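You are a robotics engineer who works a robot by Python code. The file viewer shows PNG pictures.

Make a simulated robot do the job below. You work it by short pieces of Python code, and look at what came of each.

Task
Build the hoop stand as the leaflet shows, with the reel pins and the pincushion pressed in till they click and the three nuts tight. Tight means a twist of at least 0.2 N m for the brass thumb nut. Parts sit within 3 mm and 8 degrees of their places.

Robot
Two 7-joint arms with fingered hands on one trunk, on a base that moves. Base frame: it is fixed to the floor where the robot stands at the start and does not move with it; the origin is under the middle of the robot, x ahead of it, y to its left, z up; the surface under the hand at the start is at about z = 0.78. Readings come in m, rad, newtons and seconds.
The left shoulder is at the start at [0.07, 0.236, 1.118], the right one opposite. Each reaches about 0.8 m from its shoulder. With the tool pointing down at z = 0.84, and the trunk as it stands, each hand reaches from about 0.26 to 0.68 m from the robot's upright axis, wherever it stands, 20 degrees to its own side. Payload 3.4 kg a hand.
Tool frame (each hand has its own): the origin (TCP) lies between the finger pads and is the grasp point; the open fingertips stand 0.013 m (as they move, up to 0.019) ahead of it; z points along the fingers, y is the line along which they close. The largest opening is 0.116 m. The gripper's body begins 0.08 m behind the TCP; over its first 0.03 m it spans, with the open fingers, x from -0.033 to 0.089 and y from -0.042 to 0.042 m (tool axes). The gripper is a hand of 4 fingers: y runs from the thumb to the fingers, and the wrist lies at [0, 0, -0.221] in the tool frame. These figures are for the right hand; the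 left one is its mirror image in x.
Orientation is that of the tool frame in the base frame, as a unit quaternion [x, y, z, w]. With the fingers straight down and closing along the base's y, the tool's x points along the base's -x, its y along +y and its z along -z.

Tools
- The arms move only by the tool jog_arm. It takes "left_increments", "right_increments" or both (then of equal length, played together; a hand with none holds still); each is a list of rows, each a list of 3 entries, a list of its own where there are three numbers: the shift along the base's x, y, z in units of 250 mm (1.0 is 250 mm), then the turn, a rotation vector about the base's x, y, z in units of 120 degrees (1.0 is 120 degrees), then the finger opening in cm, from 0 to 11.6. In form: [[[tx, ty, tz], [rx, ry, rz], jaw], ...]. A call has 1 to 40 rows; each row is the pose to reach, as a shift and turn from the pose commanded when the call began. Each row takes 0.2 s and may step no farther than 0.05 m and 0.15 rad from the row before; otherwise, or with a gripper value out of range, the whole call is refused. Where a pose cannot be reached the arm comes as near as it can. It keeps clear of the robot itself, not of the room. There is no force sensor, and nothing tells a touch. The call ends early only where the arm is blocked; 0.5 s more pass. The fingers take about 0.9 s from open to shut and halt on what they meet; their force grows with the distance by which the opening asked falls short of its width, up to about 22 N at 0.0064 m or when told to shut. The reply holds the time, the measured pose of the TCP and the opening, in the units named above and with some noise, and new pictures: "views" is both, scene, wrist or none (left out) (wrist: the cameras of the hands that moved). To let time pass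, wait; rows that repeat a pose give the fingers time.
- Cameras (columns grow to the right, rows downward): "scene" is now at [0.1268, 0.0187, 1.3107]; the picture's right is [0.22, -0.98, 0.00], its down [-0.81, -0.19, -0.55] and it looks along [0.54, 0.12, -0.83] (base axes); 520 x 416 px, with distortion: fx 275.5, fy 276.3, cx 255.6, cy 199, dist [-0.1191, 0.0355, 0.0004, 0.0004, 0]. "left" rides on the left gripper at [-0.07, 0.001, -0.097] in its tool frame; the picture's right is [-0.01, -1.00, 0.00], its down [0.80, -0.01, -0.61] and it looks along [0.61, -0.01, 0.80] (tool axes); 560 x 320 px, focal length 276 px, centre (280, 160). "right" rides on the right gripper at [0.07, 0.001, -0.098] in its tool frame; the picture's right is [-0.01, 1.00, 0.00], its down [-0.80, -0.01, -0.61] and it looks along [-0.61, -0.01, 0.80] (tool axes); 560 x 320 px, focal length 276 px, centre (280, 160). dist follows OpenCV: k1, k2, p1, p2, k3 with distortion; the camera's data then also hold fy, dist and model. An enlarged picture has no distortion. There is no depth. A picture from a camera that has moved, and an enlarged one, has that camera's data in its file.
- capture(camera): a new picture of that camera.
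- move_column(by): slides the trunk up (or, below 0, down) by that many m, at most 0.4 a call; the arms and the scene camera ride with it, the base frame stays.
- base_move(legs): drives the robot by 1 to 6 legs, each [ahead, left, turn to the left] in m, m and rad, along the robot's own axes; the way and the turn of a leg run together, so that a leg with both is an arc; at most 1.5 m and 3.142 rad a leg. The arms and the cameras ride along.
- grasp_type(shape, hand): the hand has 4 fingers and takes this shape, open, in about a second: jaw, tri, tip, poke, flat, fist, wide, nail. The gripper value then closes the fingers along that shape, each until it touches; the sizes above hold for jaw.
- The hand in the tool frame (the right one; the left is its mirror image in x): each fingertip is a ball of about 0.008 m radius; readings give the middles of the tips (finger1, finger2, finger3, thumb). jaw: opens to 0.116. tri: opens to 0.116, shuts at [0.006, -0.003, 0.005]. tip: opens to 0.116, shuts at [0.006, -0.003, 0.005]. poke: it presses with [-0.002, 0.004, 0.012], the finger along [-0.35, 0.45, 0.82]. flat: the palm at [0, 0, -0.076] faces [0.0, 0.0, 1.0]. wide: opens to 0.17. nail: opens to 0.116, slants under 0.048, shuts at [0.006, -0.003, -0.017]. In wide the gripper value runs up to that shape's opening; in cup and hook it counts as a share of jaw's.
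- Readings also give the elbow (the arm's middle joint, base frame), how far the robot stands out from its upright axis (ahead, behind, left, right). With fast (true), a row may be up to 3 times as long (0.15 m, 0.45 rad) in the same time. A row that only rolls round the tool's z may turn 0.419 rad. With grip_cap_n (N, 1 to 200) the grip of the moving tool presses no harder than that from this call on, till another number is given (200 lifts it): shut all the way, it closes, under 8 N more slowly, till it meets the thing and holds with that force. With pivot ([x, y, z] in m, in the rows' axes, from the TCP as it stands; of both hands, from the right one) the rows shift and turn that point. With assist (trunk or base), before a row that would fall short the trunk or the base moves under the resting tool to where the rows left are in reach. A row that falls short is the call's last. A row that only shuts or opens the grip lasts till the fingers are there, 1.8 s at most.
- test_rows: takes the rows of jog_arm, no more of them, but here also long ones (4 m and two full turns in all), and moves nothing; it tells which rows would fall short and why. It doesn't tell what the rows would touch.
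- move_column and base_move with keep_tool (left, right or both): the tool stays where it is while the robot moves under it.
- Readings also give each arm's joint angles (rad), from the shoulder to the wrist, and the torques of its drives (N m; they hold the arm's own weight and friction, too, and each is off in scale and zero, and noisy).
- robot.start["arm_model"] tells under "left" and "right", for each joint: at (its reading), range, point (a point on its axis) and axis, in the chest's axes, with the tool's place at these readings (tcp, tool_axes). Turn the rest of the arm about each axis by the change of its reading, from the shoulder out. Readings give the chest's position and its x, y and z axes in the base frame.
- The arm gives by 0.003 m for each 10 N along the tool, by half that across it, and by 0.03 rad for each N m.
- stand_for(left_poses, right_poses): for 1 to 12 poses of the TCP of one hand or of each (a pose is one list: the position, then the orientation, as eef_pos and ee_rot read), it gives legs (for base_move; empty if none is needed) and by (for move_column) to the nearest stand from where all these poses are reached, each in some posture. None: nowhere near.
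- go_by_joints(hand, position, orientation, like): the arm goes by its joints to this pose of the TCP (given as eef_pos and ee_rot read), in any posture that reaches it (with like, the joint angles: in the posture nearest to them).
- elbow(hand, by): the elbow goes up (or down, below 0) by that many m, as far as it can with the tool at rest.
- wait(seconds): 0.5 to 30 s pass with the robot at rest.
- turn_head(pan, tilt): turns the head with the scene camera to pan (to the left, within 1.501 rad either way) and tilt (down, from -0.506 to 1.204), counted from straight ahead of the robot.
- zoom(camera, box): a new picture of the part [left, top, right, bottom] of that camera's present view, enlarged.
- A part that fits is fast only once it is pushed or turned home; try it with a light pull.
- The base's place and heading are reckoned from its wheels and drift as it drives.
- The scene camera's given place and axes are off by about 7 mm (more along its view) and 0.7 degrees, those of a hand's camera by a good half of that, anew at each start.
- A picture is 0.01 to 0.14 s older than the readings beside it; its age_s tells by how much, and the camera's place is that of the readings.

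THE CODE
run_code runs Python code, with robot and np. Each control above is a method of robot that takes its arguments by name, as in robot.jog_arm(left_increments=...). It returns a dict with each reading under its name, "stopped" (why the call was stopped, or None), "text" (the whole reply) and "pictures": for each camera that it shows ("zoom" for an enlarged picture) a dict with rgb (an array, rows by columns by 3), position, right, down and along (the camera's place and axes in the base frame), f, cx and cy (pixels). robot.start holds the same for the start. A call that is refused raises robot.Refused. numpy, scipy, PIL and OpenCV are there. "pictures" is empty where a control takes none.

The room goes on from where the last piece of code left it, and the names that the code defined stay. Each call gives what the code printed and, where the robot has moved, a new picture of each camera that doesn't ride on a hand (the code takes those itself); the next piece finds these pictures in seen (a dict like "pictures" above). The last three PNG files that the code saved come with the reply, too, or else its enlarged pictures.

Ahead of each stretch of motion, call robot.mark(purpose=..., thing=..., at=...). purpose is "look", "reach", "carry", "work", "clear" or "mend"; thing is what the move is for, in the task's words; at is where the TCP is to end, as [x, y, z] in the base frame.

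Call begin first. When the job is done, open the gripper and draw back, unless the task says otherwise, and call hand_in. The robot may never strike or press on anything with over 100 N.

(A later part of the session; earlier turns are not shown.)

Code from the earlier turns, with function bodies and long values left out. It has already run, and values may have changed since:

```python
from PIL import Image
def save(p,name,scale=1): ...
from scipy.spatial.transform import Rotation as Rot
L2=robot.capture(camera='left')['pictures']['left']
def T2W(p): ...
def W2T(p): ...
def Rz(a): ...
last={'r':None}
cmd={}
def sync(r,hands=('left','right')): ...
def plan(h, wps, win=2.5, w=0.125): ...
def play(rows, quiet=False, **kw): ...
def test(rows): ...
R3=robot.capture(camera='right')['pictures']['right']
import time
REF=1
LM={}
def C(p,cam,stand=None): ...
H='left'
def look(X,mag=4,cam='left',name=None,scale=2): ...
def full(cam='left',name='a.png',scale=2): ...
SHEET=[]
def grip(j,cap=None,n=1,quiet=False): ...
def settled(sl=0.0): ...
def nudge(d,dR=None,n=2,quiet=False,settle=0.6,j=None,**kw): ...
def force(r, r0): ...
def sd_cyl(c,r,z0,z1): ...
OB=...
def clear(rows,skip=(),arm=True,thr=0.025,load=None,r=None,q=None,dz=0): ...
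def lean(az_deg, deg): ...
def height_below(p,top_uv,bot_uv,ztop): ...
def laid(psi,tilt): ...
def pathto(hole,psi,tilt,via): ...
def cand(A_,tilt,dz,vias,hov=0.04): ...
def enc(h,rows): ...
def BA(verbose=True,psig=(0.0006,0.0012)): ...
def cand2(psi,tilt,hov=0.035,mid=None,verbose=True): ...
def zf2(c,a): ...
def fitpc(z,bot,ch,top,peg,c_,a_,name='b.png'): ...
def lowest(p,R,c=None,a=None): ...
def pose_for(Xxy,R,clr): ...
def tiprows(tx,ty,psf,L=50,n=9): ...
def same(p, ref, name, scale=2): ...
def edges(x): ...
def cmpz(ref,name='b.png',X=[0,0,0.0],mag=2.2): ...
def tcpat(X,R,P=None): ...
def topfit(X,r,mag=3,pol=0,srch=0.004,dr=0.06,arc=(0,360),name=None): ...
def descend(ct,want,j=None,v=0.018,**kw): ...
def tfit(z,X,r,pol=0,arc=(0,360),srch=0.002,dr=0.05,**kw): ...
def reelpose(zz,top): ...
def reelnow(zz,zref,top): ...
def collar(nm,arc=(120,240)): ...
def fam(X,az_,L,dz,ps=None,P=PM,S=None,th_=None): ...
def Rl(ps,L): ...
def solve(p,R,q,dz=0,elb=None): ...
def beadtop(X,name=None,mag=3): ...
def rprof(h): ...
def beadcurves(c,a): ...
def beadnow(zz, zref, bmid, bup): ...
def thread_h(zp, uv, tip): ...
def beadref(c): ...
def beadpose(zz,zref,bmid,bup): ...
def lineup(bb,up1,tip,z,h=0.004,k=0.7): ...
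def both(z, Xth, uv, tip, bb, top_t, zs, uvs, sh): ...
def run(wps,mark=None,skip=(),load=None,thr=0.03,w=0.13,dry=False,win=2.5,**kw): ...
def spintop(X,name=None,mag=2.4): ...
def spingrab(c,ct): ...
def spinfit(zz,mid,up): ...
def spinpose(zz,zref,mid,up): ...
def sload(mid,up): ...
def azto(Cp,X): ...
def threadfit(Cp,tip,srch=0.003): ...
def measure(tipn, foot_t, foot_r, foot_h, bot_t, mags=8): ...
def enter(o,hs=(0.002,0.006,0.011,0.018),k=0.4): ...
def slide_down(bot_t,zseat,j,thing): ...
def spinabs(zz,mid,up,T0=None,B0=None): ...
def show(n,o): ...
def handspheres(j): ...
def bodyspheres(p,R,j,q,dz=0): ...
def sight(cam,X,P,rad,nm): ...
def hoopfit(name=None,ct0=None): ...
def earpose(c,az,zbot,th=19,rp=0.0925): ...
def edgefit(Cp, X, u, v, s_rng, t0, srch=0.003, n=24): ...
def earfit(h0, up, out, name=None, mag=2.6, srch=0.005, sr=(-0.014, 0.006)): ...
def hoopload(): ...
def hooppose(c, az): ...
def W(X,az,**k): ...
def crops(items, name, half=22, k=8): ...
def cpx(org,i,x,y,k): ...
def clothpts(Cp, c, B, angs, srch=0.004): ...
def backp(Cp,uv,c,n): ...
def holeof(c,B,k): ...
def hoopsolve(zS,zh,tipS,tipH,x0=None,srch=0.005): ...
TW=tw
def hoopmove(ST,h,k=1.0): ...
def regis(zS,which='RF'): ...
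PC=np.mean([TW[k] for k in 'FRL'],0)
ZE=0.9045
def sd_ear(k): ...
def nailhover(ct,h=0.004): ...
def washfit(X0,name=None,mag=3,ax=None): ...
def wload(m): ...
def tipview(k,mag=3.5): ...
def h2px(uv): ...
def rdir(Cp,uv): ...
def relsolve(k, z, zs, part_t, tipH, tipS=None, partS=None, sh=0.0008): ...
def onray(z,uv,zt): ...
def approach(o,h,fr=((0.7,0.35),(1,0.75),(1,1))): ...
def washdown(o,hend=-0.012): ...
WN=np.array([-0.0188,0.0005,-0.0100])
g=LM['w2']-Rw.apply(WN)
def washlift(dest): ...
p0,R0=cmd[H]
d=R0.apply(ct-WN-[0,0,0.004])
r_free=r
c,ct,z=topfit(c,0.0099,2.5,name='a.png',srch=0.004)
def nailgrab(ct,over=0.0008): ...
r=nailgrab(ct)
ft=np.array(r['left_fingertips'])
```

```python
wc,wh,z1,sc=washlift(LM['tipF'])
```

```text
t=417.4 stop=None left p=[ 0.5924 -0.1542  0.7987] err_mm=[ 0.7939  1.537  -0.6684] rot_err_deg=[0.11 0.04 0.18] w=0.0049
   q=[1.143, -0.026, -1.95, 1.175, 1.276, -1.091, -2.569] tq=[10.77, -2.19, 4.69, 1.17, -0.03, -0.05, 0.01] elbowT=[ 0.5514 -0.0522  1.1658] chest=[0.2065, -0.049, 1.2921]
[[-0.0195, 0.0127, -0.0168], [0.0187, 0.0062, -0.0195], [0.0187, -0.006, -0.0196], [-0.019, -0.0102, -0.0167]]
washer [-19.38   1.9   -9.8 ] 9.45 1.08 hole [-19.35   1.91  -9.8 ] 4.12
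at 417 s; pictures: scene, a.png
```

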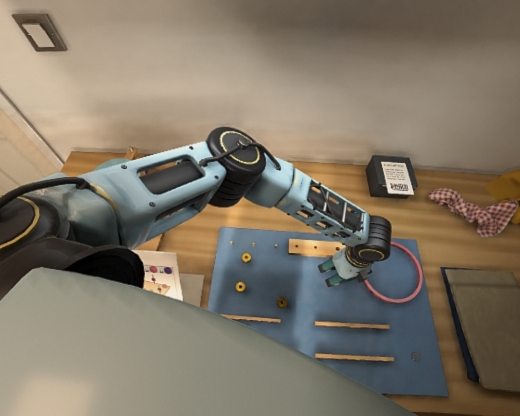

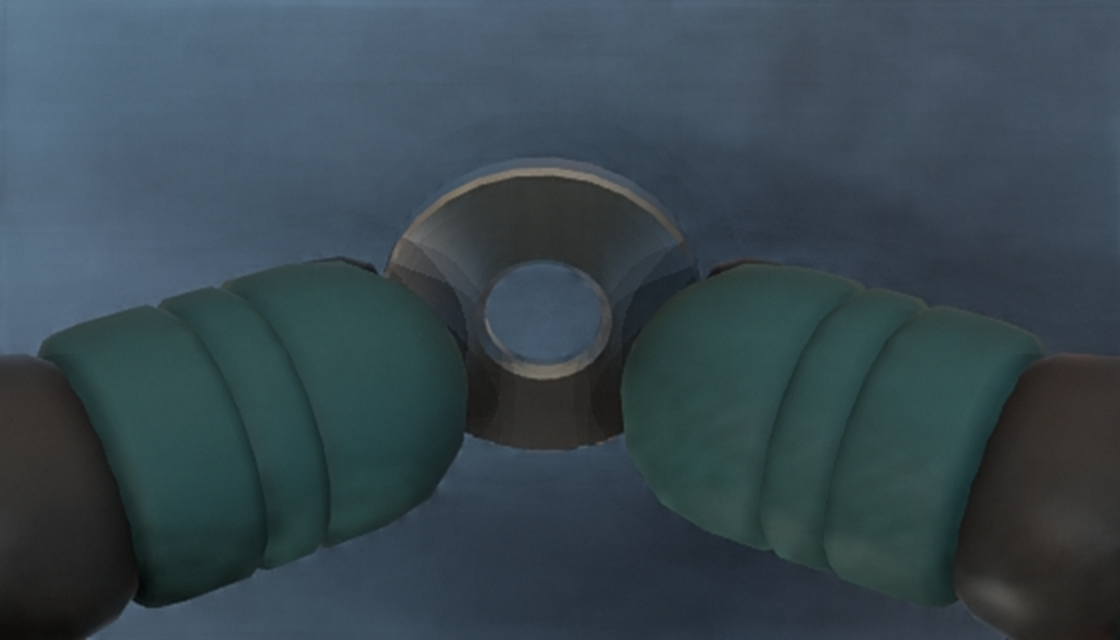

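```python
wmid=np.array([-0.0191,0.0019,-0.0085])
Rp=Rl(-10,0);ph=LM['tipF']+[0,0,0.024]-Rp.apply(wmid);p0=cmd[H][0]
wp=[dict(p=p0+T2W([0.01,0.02,0])*[1,1,0]+[0,0,0.045],R=Rl(-145,0),v=0.03),dict(p=T2W([0.66,-0.05,0.94]),R=Rl(-85,0)),dict(p=T2W([0.79,0.20,0.96]),R=Rl(-30,0)),dict(p=ph+[0,0,0.012],R=Rp),dict(p=ph,v=0.02)]
rows,qe=run(wp,load=wload(wmid),skip=('table','mat'),thr=0.05,w=0.135,mark=('carry','washer',ph))
if qe is not None: z,zs=tipview('F')
```

```text
23 rows; wall 10mm(plug,22), rodF 20mm(load,22), holder 22mm(load,0), earF 35mm(load,22), ring 36mm(f1-1,0), hoop 38mm(load,22), spF 41mm(load,22), flange 42mm(load,22)
   ik err 0.0 joint margin 0.39 end q [ 1.36  1.28 -1.82  0.93  1.8  -1.18 -1.7 ] elbow [0.5419 0.2657 1.2653]
t=423.2 stop=None left p=[0.7092 0.5084 0.9328] err_mm=[-0.5902  1.5909 -1.4   ] rot_err_deg=[ 0.12 -0.11  0.08] w=0.0045
   q=[1.312, 1.304, -1.738, 0.972, 1.756, -1.183, -1.67] tq=[8.43, 3.87, 4.47, -0.85, -0.07, 0.01, 0.02] elbowT=[0.5368 0.2736 1.2616] chest=[0.2067, -0.0464, 1.2946]
at 423 s; pictures: scene, a.png, b.png
```

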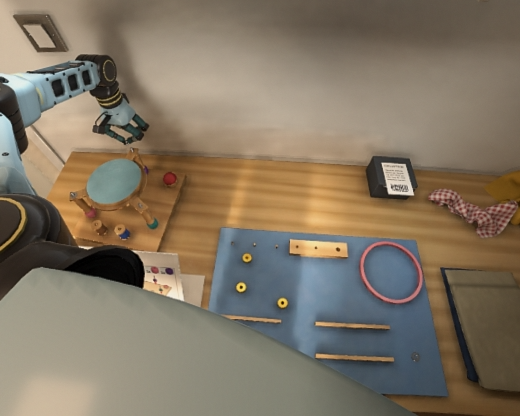

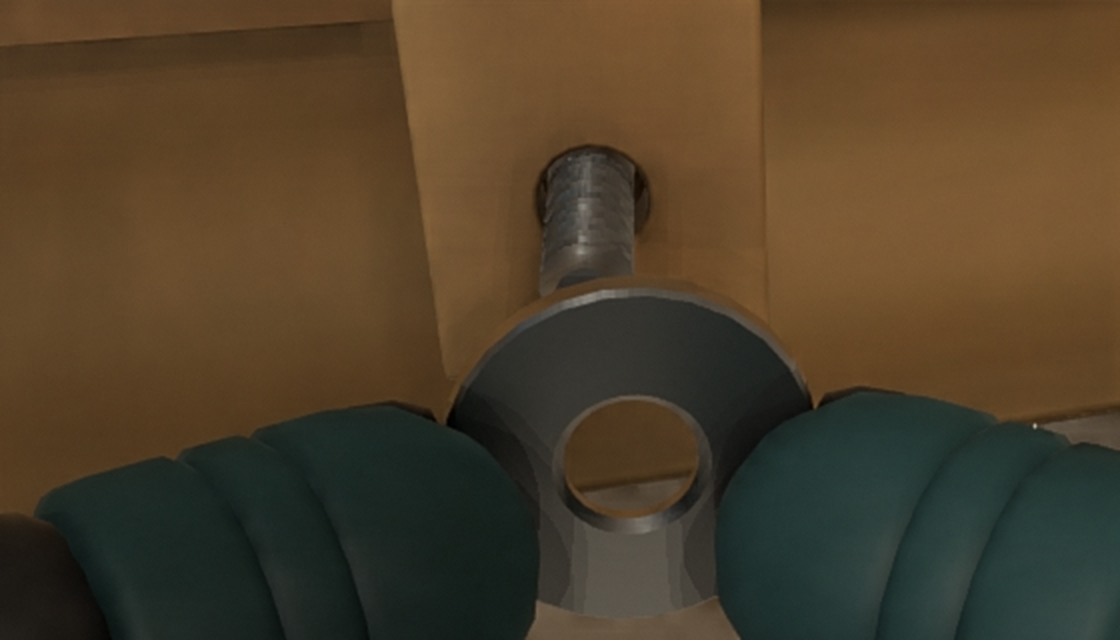

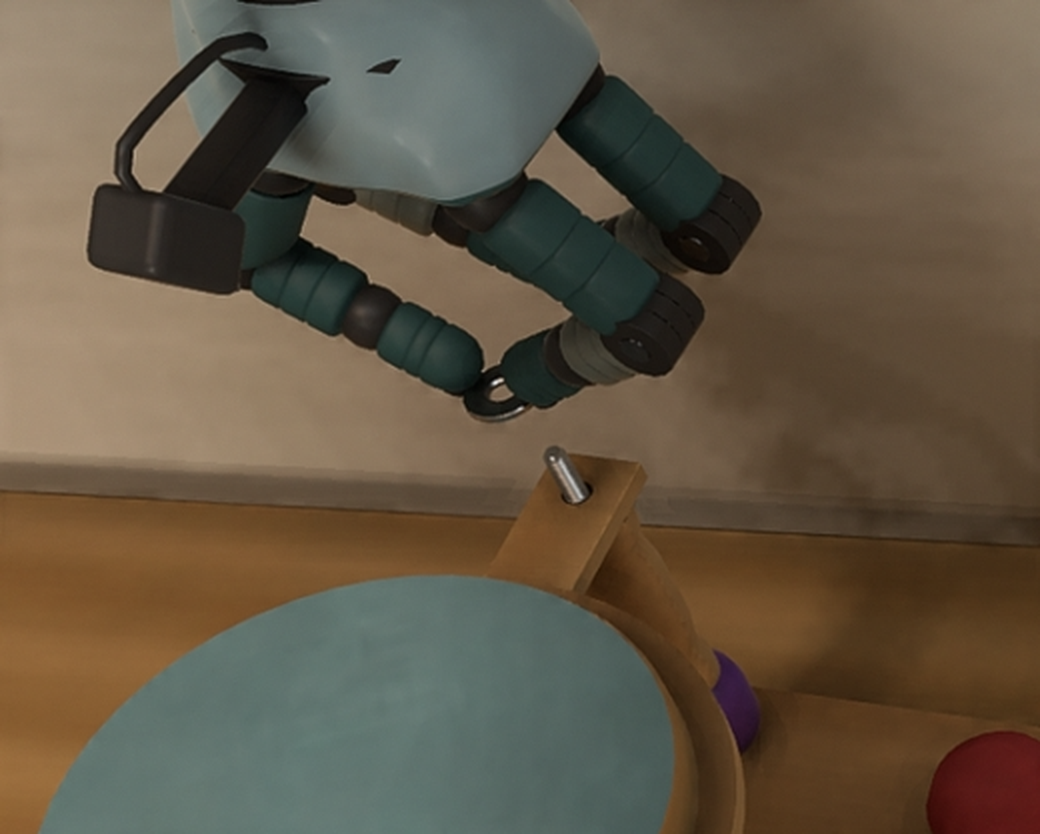

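```python
wmid=onray(z,h2px((632,455)),-0.0085);print(wmid*1000)
o=relsolve('F',z,zs,wmid,h2px((586,297)),h2px((553,453)),h2px((501,394)))
r=approach(o,0.0048);z,zs=tipview('F',5)
```

```text
[-19.3553   1.134   -8.5   ]
offset T [-1.67  3.23 23.18] arm says [-0.07  4.31 23.36] res [-0.2  0.4 -0.9]
t=424.1 stop=None left p=[0.7116 0.5045 0.9154] err_mm=[-0.7245  0.3003 -0.4195] rot_err_deg=[ 0.12 -0.11  0.08] w=0.0044
   q=[1.269, 1.272, -1.74, 0.944, 1.777, -1.145, -1.674] tq=[7.7, 3.8, 4.26, -1.36, -0.04, 0.08, -0.05] elbowT=[0.545  0.2696 1.2558] chest=[0.2068, -0.0464, 1.2946]
at 424 s; pictures: scene, a.png, b.png
```

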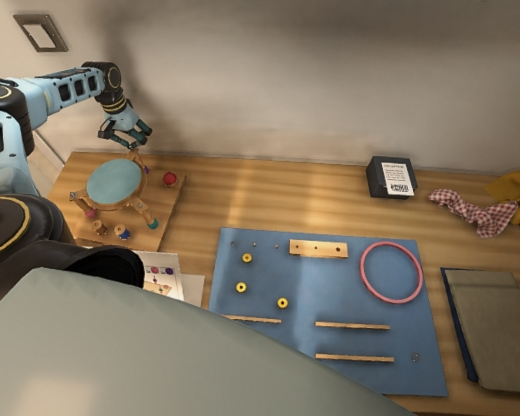

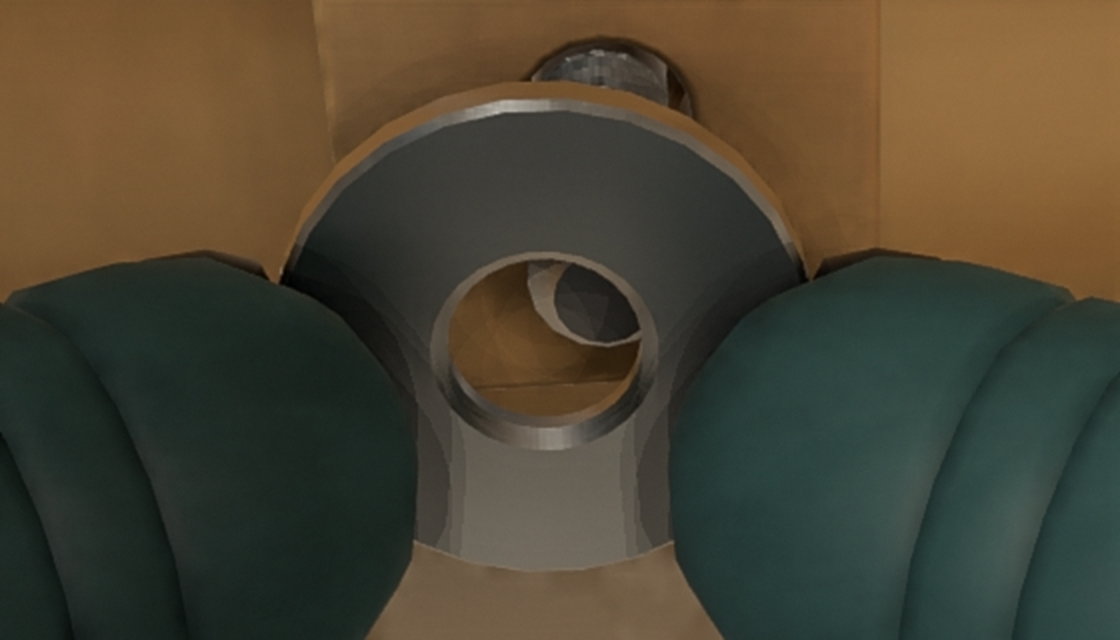

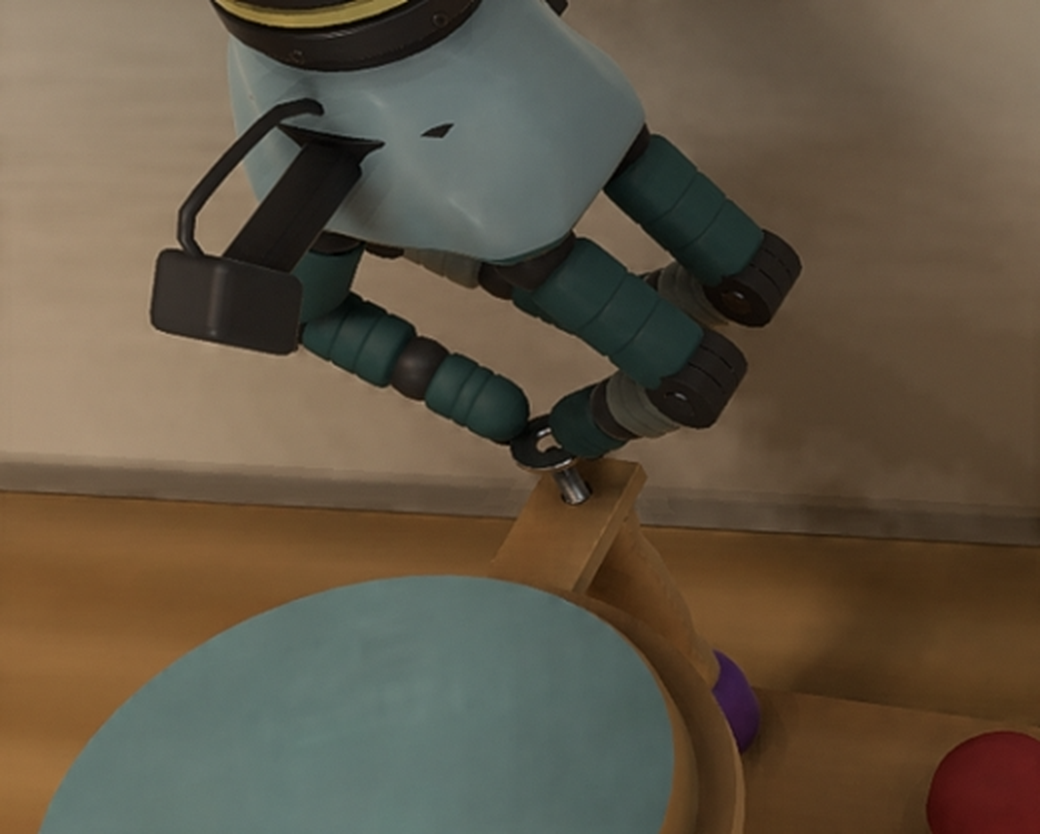

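```python
wmid=onray(z,h2px((546,338)),-0.0085)
o=relsolve('F',z,zs,wmid,h2px((606,294)))
r=nudge(np.r_[-o[:2]*0.85,0.003-o[2]],n=1,settle=0.7);z,zs=tipview('F',5)
```

```text
offset T [-2.55 -1.87  7.18] arm says [-0.1  -0.44  7.18] res [0.]
t=424.7 stop=None left p=[0.7118 0.5059 0.9119] err_mm=[-2.1373 -0.449   0.2648] rot_err_deg=[0.11 0.01 0.08] w=0.0043
   q=[1.255, 1.253, -1.737, 0.911, 1.789, -1.14, -1.691] tq=[8.2, 3.82, 4.08, -1.06, -0.08, 0.02, 0.0] elbowT=[0.5459 0.2673 1.2545] chest=[0.207, -0.0464, 1.2946]
   settled [0.7103 0.5083 0.9138] err_mm [-3.61  1.92  2.17] [ 0.1  -0.13  0.07]
at 425 s; pictures: scene, a.png, b.png
```

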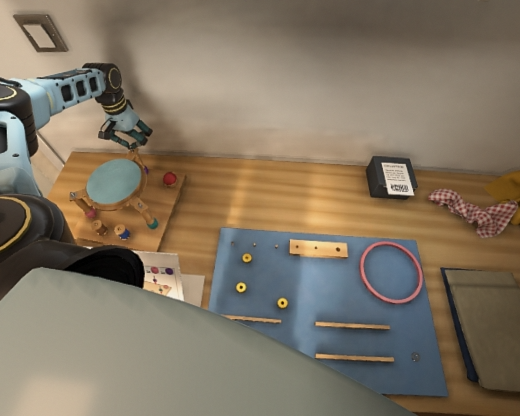

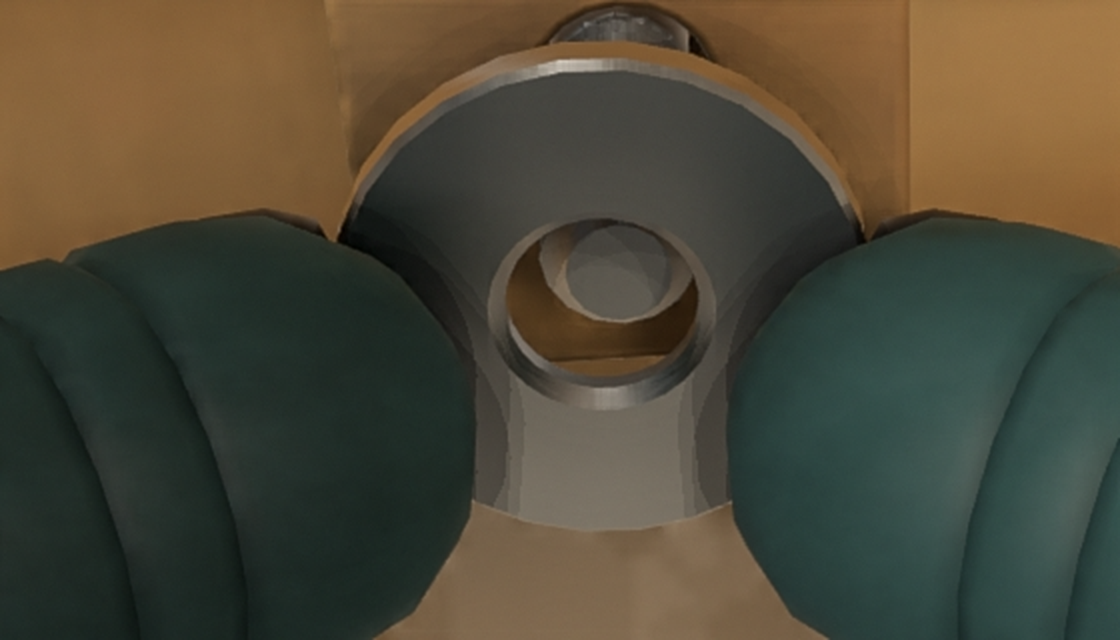

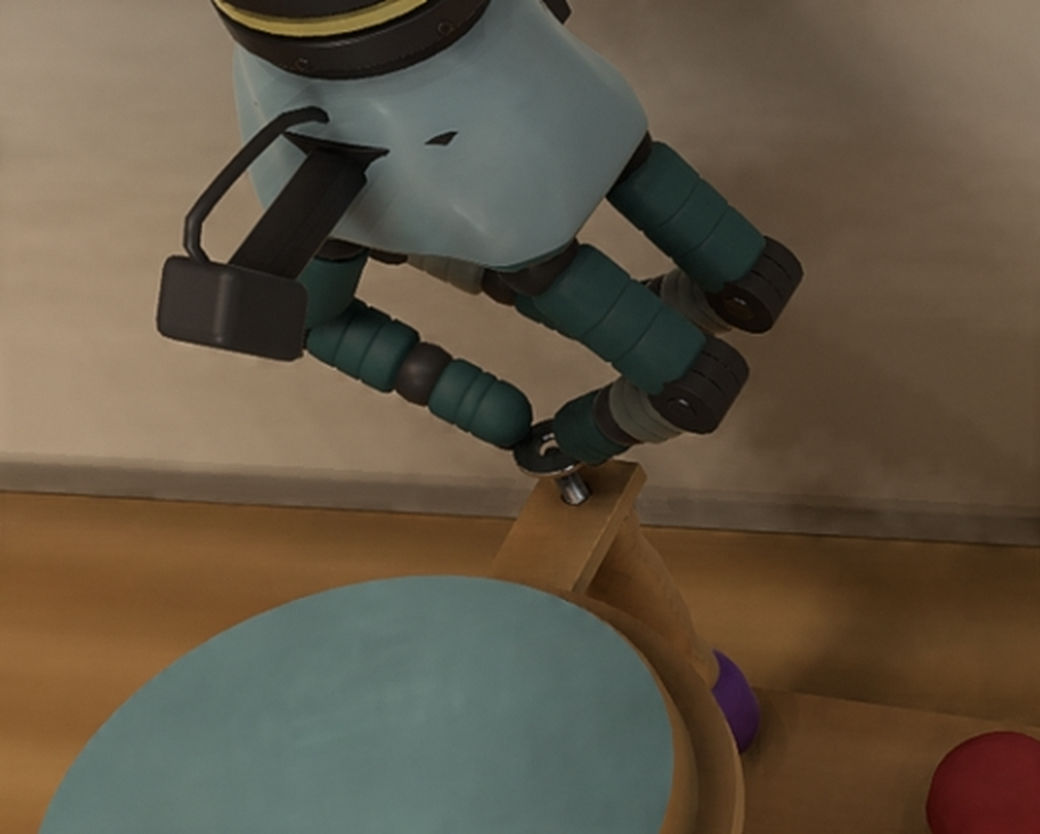

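```python
wmid=onray(z,h2px((603,297)),-0.0085)
o=relsolve('F',z,zs,wmid,h2px((619,270)),h2px((553,453)),h2px((549,446)),sh=0.0012)
if np.linalg.norm(o[:2])<0.0013: z=washdown(o);zs=look(LM['tipF'],6,'scene','b.png')
```

```text
offset T [-0.81 -0.44  3.26] arm says [0.64 1.31 3.56] res [-0.2 -0.3  0.5]
t=425.9 stop=None left p=[0.711  0.5076 0.8965] err_mm=[-3.327   0.855   0.1268] rot_err_deg=[ 0.12 -0.11  0.08] w=0.0044
   q=[1.208, 1.22, -1.733, 0.859, 1.819, -1.107, -1.719] tq=[7.97, 5.0, 3.64, -1.19, -0.1, 0.05, 0.02] elbowT=[0.5529 0.2598 1.2481] chest=[0.2068, -0.0465, 1.2946]
[[-0.0189, 0.0144, -0.0174], [0.0187, 0.0062, -0.0195], [0.0187, -0.006, -0.0196], [-0.0193, -0.0112, -0.0163]]
at 426 s; pictures: scene, a.png, b.png
```

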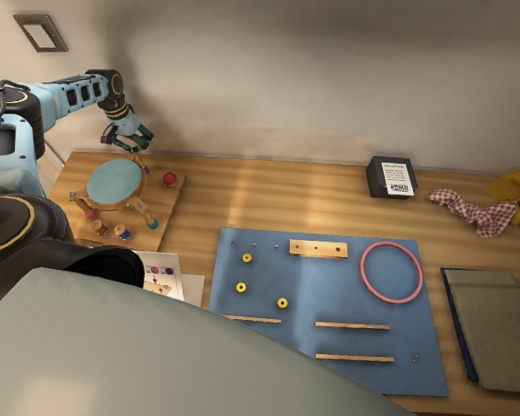

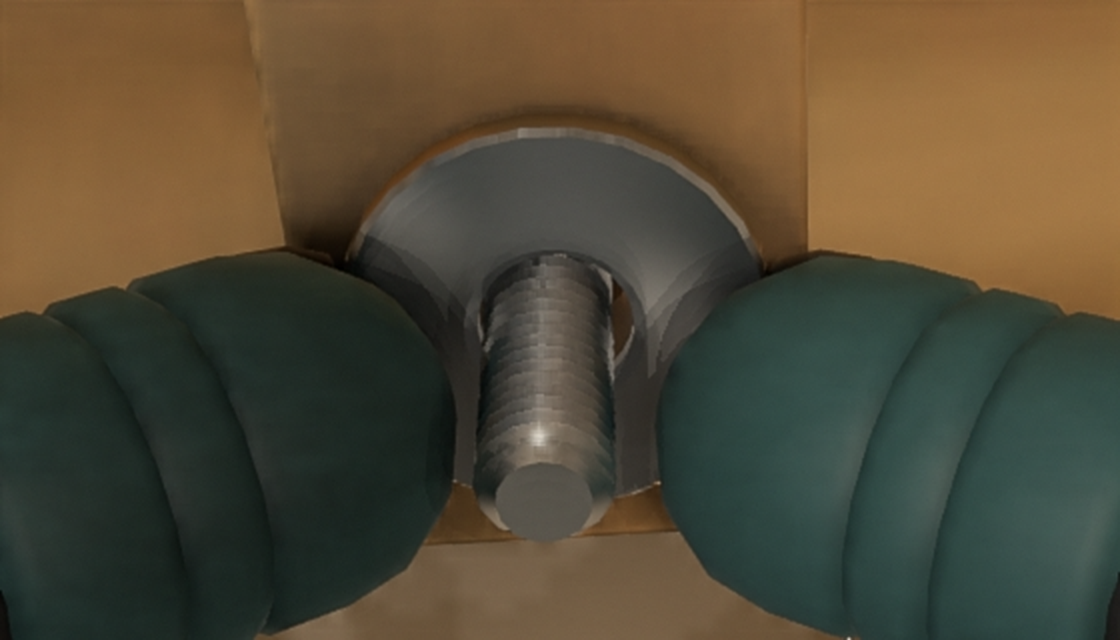

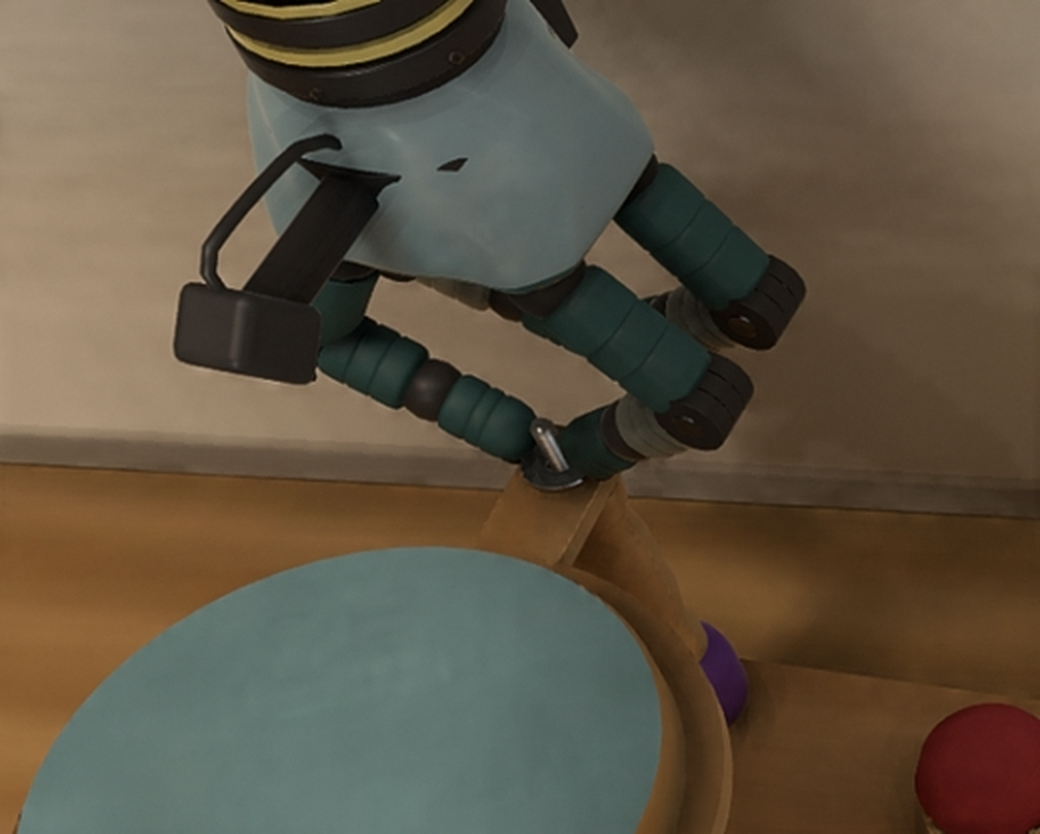

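```python
robot.mark(purpose='clear',thing='washer',at=[float(x) for x in cmd[H][0]+[0,0,0.05]])
r=grip(2.6);time.sleep(0.2);s=settled();z=look(s[0]+s[1].apply(wmid),4,'left','a.png')
OB['wF']=sd_cyl(W2T(TW['F'])[:2],0.01,ZE,ZE+0.002)
pr=robot.capture(camera='right')['pictures']['right'];save(pr,'b.png',2);Cr_=C(pr,'right',REF)
print('cam',W2T(Cr_['position']))
for uv in ((0,0),(50,15),(100,0),(140,60),(130,100),(0,60),(0,160)):
    print(uv,[W2T(backp(Cr_,np.array(uv,float),np.array([0,0,zz_]),np.array([0,0,1.]))).round(2)[:2] for zz_ in (0,0.45,0.78)])
print(r['text'][-420:]);print(robot.start['text'][-900:] if 'text' in robot.start else robot.start.keys())
Image.fromarray(np.vstack([L2['rgb'],R3['rgb']])).resize((1120,1280)).save('c.png')
```

```text
t=427.1 stop=None left p=[0.7107 0.5077 0.8965] err_mm=[-3.627   0.955   0.1268] rot_err_deg=[ 0.12 -0.11  0.08] w=0.0254
   q=[1.208, 1.222, -1.733, 0.86, 1.819, -1.107, -1.717] tq=[8.41, 4.44, 3.79, -1.41, -0.02, 0.0, -0.01] elbowT=[0.5529 0.2598 1.2481] chest=[0.2067, -0.0465, 1.2946]
   tips [[-0.0188, 0.0217, -0.0173], [0.0195, 0.0209, -0.0173], [0.0191, -0.0208, -0.0172], [-0.0194, -0.0209, -0.0177]]
cam [ 0.2982 -0.6002  1.1584]
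(0, 0) [array([-0.45, -1.3 ]), array([-0.16, -1.03]), array([ 0.05, -0.83])]
(50, 15) [array([-0.3 , -1.25]), array([-0.07, -1.  ]), array([ 0.1 , -0.81])]
(100, 0) [array([-0.15, -1.09]), array([ 0.02, -0.9 ]), array([ 0.15, -0.76])]
(140, 60) [array([ 0.03, -1.23]), array([ 0.14, -0.98]), array([ 0.21, -0.8 ])]
(130, 100) [array([ 0.05, -1.43]), array([ 0.15, -1.11]), array([ 0.22, -0.87])]
(0, 60) [array([-0.44, -1.55]), array([-0.15, -1.18]), array([ 0.06, -0.91])]
(0, 160) [array([-0.4 , -2.16]), array([-0.13, -1.55]), array([ 0.07, -1.11])]
-0.14, 0.09, -0.15, -0.05]
right_elbow: [0.2087, -0.5648, 1.2945]
left joints allow a turn about the tool's z of: [1.222, -4.712]
trunk travel left (down, up): [-0.799, 0.141]
robot x, y, heading: [0.2054, -0.042, -0.139]
stands out: [0.472, 0.263, 0.697, 0.569]
chest position: [0.2067, -0.0465, 1.2946]
chest axes: [[0.99, -0.1407, -0.0019], [0.1407, 0.99, -0.0003], [0.0019, 0.0001, 1.0]]
head pan, tilt: [0.499, 1.0]
-0.0656, 0.0055]]
left_joint angles: [1.494, 1.339, -1.045, 1.824, 1.672, -2.011, 2.073]
left_joint torques: [7.77, 0.85, 5.37, -0.17, 0.0, 0.04, -0.01]
left_elbow: [0.1543, 0.4976, 1.1258]
right_eef_pos: [0.4106, 0.0135, 1.0802]
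right_ee_rot: [0.0, 1.0, -0.001, 0.0]
right_gripper_width: 0.1159
right_shape: jaw
right_fingertips: [[0.0192, 0.0659, 0.0049], [-0.0183, 0.0664, 0.0052], [-0.0193, -0.0662, 0.0053], [0.0189, -0.0656, 0.0051]]
right_joint angles: [1.716, 0.162, -1.155, 1.524, 1.705, -2.011, -0.148]
right_joint torques: [10.81, -0.32, 6.96, -0.55, 0.1, -0.16, -0.05]
right_elbow: [0.3409, -0.2517, 1.169]
trunk travel left (down, up): [-0.625, 0.315]
robot x, y, heading: [0.0016, -0.0019, 0.003]
stands out: [0.509, 0.263, 0.564, 0.32]
chest position: [0.0029, 0.0027, 1.1182]
chest axes: [[1.0, 0.0, -0.0026], [0.0, 1.0, -0.0015], [0.0026, 0.0015, 1.0]]
head pan, tilt: [0.223, 0.983]
at 427 s; pictures: scene, a.png, b.png, c.png
```

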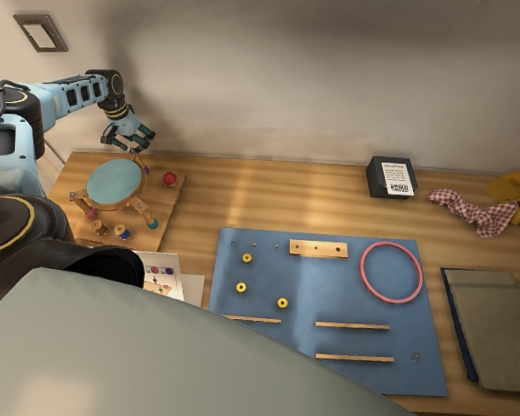

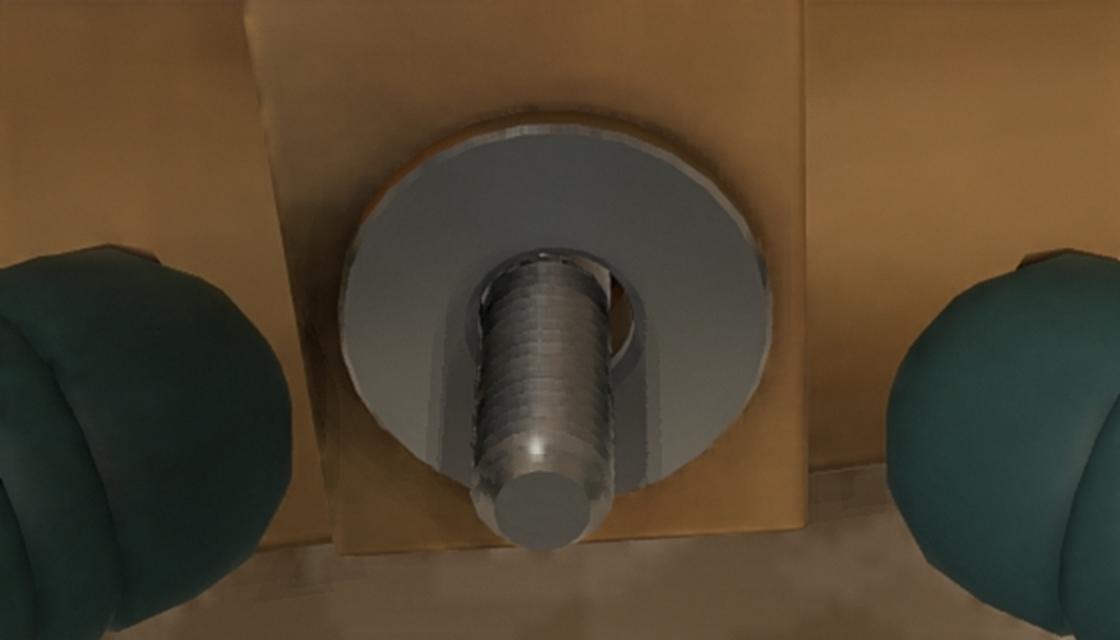

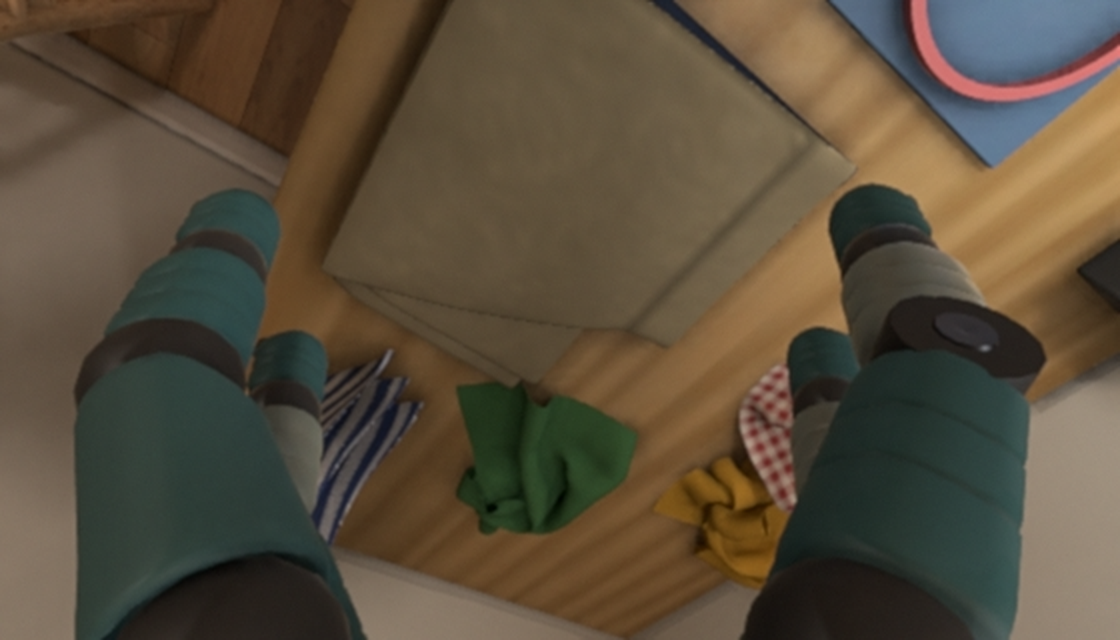

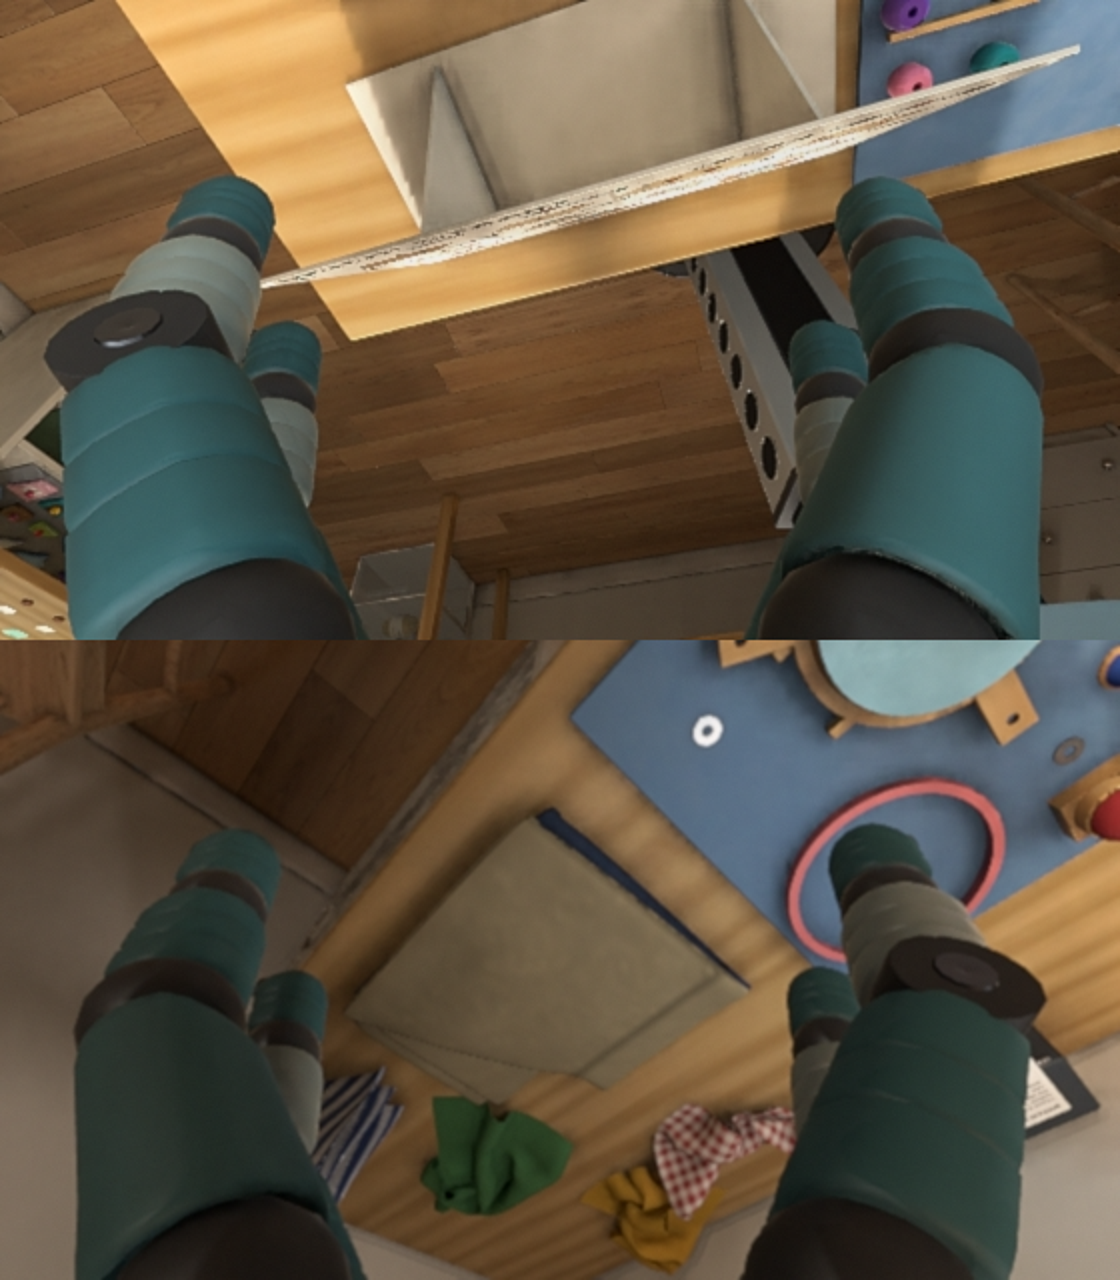

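```python
bx,by,bh=last['r']['robot x, y, heading'];leg=[-0.02,-0.04,-0.33]
B0_=np.array([bx,by,0]);B1_=B0_+Rz(bh+leg[2]/2)@[leg[0],leg[1],0]
def before(p,R): return B0_+Rz(-leg[2])@(p-B1_),Rot.from_rotvec([0,0,-leg[2]])*R
Rw=Rl(-20,0);g=LM['w3']-Rw.apply(WN)
gh,Rh=before(g+[0,0,0.06],Rw);g0,_=before(g,Rw);print(W2T(gh),W2T(B1_))
p0,R0=cmd[H]
wp=[dict(p=p0+T2W([-0.004,0,0])*[1,1,0]+[0,0,0.042],v=0.02),dict(p=T2W([0.76,0.14,0.955]),j=3.1),dict(p=T2W([0.60,-0.2,0.90])),dict(p=gh,R=Rh)]
rows=plan(H,wp+[dict(p=g0-[0,0,0.002])]);clear(rows,skip=('table','mat','ring'),thr=0.04);print(test({H:rows})[:300])
```

```text
[ 0.4997 -0.3801  0.8385] [ 0.1455 -0.1214  0.    ]
25 rows; wall 6mm(plug,0), rodF 6mm(f-1-1,0), wF 6mm(f-11,0), earF 7mm(f-11,0), spF 13mm(f-1-1,0), flange 29mm(f-11,0), hoop 35mm(f-11,0), holder 40mm(f1-1,24)
   ik err 0.0 joint margin 0.03 end q [ 0.93 -0.37 -1.81  0.58  1.2  -1.1  -0.04] elbow [ 0.4661 -0.1148  1.1443]
left hand would fall short: row 25 (row 25: the arm would meet the robot's body; short by 0.006 m and 0.0 rad; the last pose is in reach with the trunk moved by -0.1 m; with assist the robot looks for a place from which the rows are in reach)
left fingertips at the last pose, as now bent (base frame
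at 427 s; pictures: scene
```

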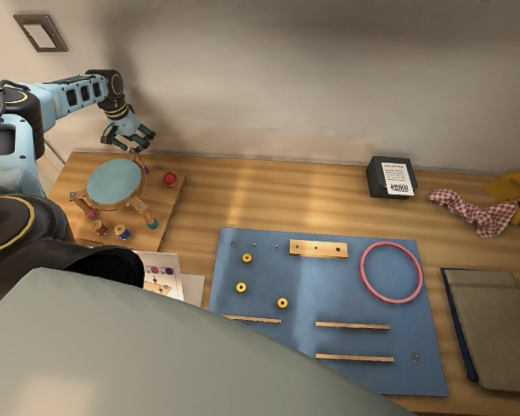

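```python
for leg in ([-0.01,-0.07,-0.33],[-0.01,-0.06,-0.42],[0,-0.085,-0.33],[0,-0.07,-0.45],[0,-0.09,-0.40]):
    B1_=B0_+Rz(bh+leg[2]/2)@[leg[0],leg[1],0]
    gh,Rh=before(g+[0,0,0.06],Rw);g0,_=before(g,Rw);print(leg,W2T(g0),W2T(B1_))
    wp[-1]=dict(p=gh,R=Rh)
    rows=plan(H,wp+[dict(p=g0-[0,0,0.012])]);q=clear(rows,skip=tuple(OB),thr=0.04);print(test({H:rows})[:130])
```

```text
[-0.01, -0.07, -0.33] [ 0.498  -0.3486  0.7785] [ 0.1369 -0.1518  0.    ]
25 rows; 
   ik err 0.0 joint margin 0.2 end q [ 0.95 -0.2  -1.84  0.85  1.15 -1.1   0.08] elbow [ 0.4989 -0.0819  1.1358]
every row is in reach
left fingertips at the last pose, as now bent (base frame): [[0.564, -0.214, 0.783], [0.601, -0.204, 0.783],
[-0.01, -0.06, -0.42] [ 0.5199 -0.3302  0.7785] [ 0.1405 -0.1416  0.    ]
24 rows; 
   ik err 0.0 joint margin 0.29 end q [ 0.97 -0.11 -1.82  0.93  1.15 -1.1   0.16] elbow [ 0.5163 -0.0639  1.1364]
every row is in reach
left fingertips at the last pose, as now bent (base frame): [[0.582, -0.191, 0.783], [0.617, -0.178, 0.783],
[0, -0.085, -0.33] [ 0.4923 -0.3314  0.7785] [ 0.1367 -0.1699  0.    ]
25 rows; 
   ik err 0.0 joint margin 0.28 end q [ 0.96 -0.12 -1.85  1.    1.12 -1.11  0.16] elbow [ 0.5136 -0.0649  1.1343]
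every row is in reach
left fingertips at the last pose, as now bent (base frame): [[0.554, -0.199, 0.783], [0.59, -0.189, 0.783], 
[0, -0.07, -0.45] [ 0.5198 -0.3085  0.7785] [ 0.1417 -0.155   0.    ]
24 rows; 
   ik err 0.0 joint margin 0.39 end q [ 0.97 -0.02 -1.83  1.07  1.11 -1.1   0.24] elbow [ 0.5319 -0.0422  1.1358]
every row is in reach
left fingertips at the last pose, as now bent (base frame): [[0.576, -0.171, 0.783], [0.611, -0.156, 0.783],
[0, -0.09, -0.4] [ 0.5118 -0.3051  0.7785] [ 0.1313 -0.1722  0.    ]
24 rows; 
   ik err 0.0 joint margin 0.4 end q [ 0.98 -0.   -1.85  1.11  1.1  -1.11  0.23] elbow [ 0.5335 -0.0392  1.1355]
every row is in reach
left fingertips at the last pose, as now bent (base frame): [[0.566, -0.169, 0.783], [0.602, -0.156, 0.783],
at 427 s; pictures: scene
```

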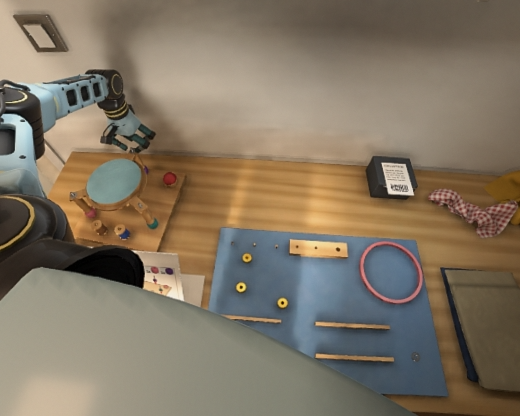

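```python
leg=[-0.01,-0.06,-0.42];B1_=B0_+Rz(bh+leg[2]/2)@[leg[0],leg[1],0];base0=(bx,by,bh)
Rw=Rl(-30,0);g=LM['w3']-Rw.apply(WN);gh,Rh=before(g+[0,0,0.05],Rw)
wp[-1]=dict(p=gh,R=Rh)
zreg0=look(PC+[0,0,-0.01],5,'scene')
rows,qe=run(wp,skip=('table','mat'),thr=0.04,mark=('reach','washer',g))
if qe is not None:
    r=robot.base_move(legs=[leg]);time.sleep(0.5);sync(r);print(r['stopped'],r['robot x, y, heading'],B1_,W2T(cmd[H][0]),W2T(g))
    full('left','b.png')
```

```text
23 rows; wall 6mm(plug,0), rodF 6mm(f-1-1,0), wF 6mm(f-11,0), earF 7mm(f-11,0), spF 12mm(f-1-1,0), flange 29mm(f-11,0), hoop 35mm(f-11,0)
   ik err 0.0 joint margin 0.38 end q [ 1.1  -0.03 -1.79  1.18  1.19 -1.22  0.09] elbow [ 0.5468 -0.0524  1.1649]
t=432.8 stop=None left p=[ 0.5921 -0.169   0.8265] err_mm=[-1.9968 -0.0285 -2.    ] rot_err_deg=[ 0.11  0.01 -0.2 ] w=0.0298
   q=[1.136, -0.023, -1.838, 1.211, 1.225, -1.197, 0.117] tq=[10.77, -1.86, 4.86, 1.27, 0.02, 0.04, -0.04] elbowT=[ 0.5519 -0.0511  1.1699] chest=[0.2058, -0.049, 1.2912]
None [0.1736, -0.0979, -0.568] [ 0.1755 -0.095   0.    ] [ 0.3478 -0.4924  0.8258] [ 0.3514 -0.492   0.7785]
at 435 s; pictures: scene, b.png
```

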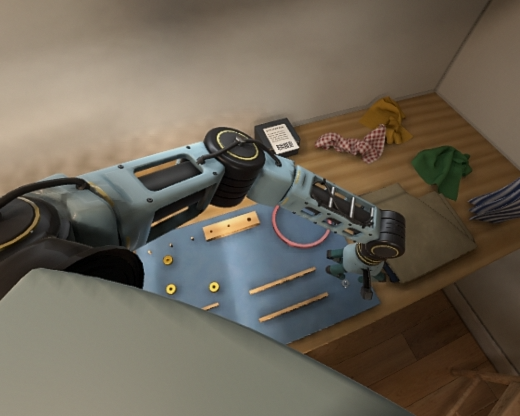

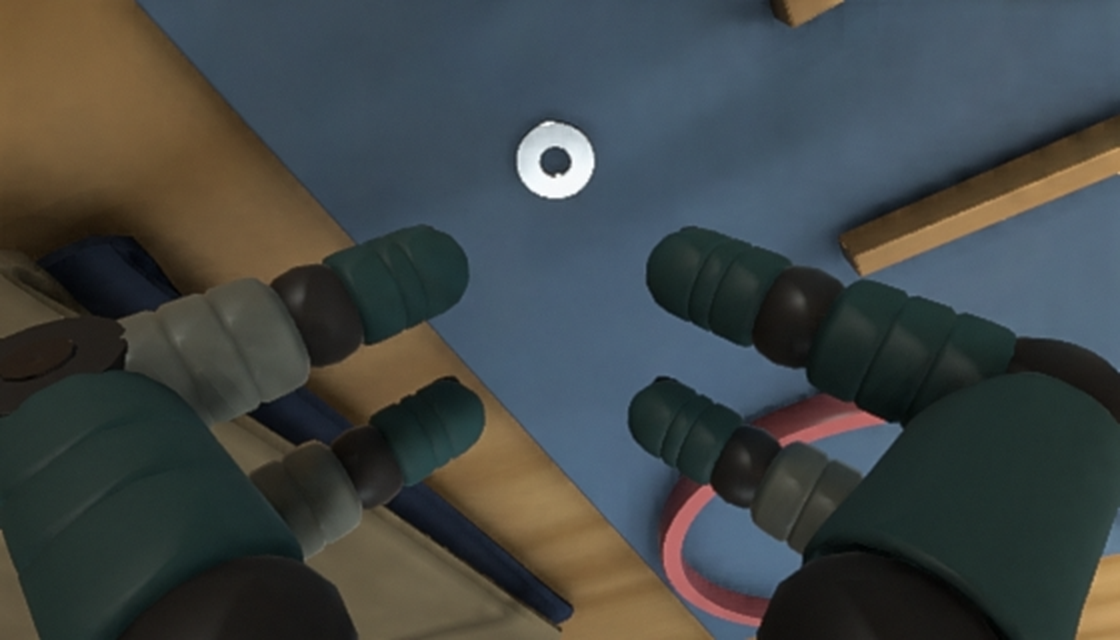

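```python
SHEET.clear();c,ct,z=topfit(LM['w3'],0.0099,3,srch=0.008)
if abs(ct[0]+0.019)<0.008 and abs(ct[1])<0.008:
    r=nailhover(ct);r_free=r
    SHEET.clear();c,ct,z=topfit(c,0.0099,2.5,name='a.png',srch=0.004)
```

```text
centre T [ 0.3331 -0.4833  0.7885] r 9.82 score 1.85 in tool [-15.93   1.06  38.73]
4 rows; mat 4mm(f11,3), bar1 23mm(f1-1,3)
t=436.3 stop=None left p=[ 0.4783 -0.3707  0.7834] err_mm=[0.3373 1.2407 2.3351] rot_err_deg=[0. 0. 0.] w=0.0298
   q=[1.038, -0.086, -1.859, 1.023, 1.199, -1.119, 0.033] tq=[10.64, -3.35, 4.48, 1.52, 0.07, 0.09, -0.01] elbowT=[ 0.4735 -0.2515  1.1465] chest=[0.1742, -0.1018, 1.2896]
[[-0.0192, 0.0221, -0.0169], [0.0193, 0.0225, -0.0176], [0.0183, -0.0225, -0.0169], [-0.0185, -0.0226, -0.018]]
centre T [ 0.3337 -0.4824  0.7885] r 10.04 score 1.5 in tool [-19.25   1.82  -5.17]
at 436 s; pictures: scene, a.png
```

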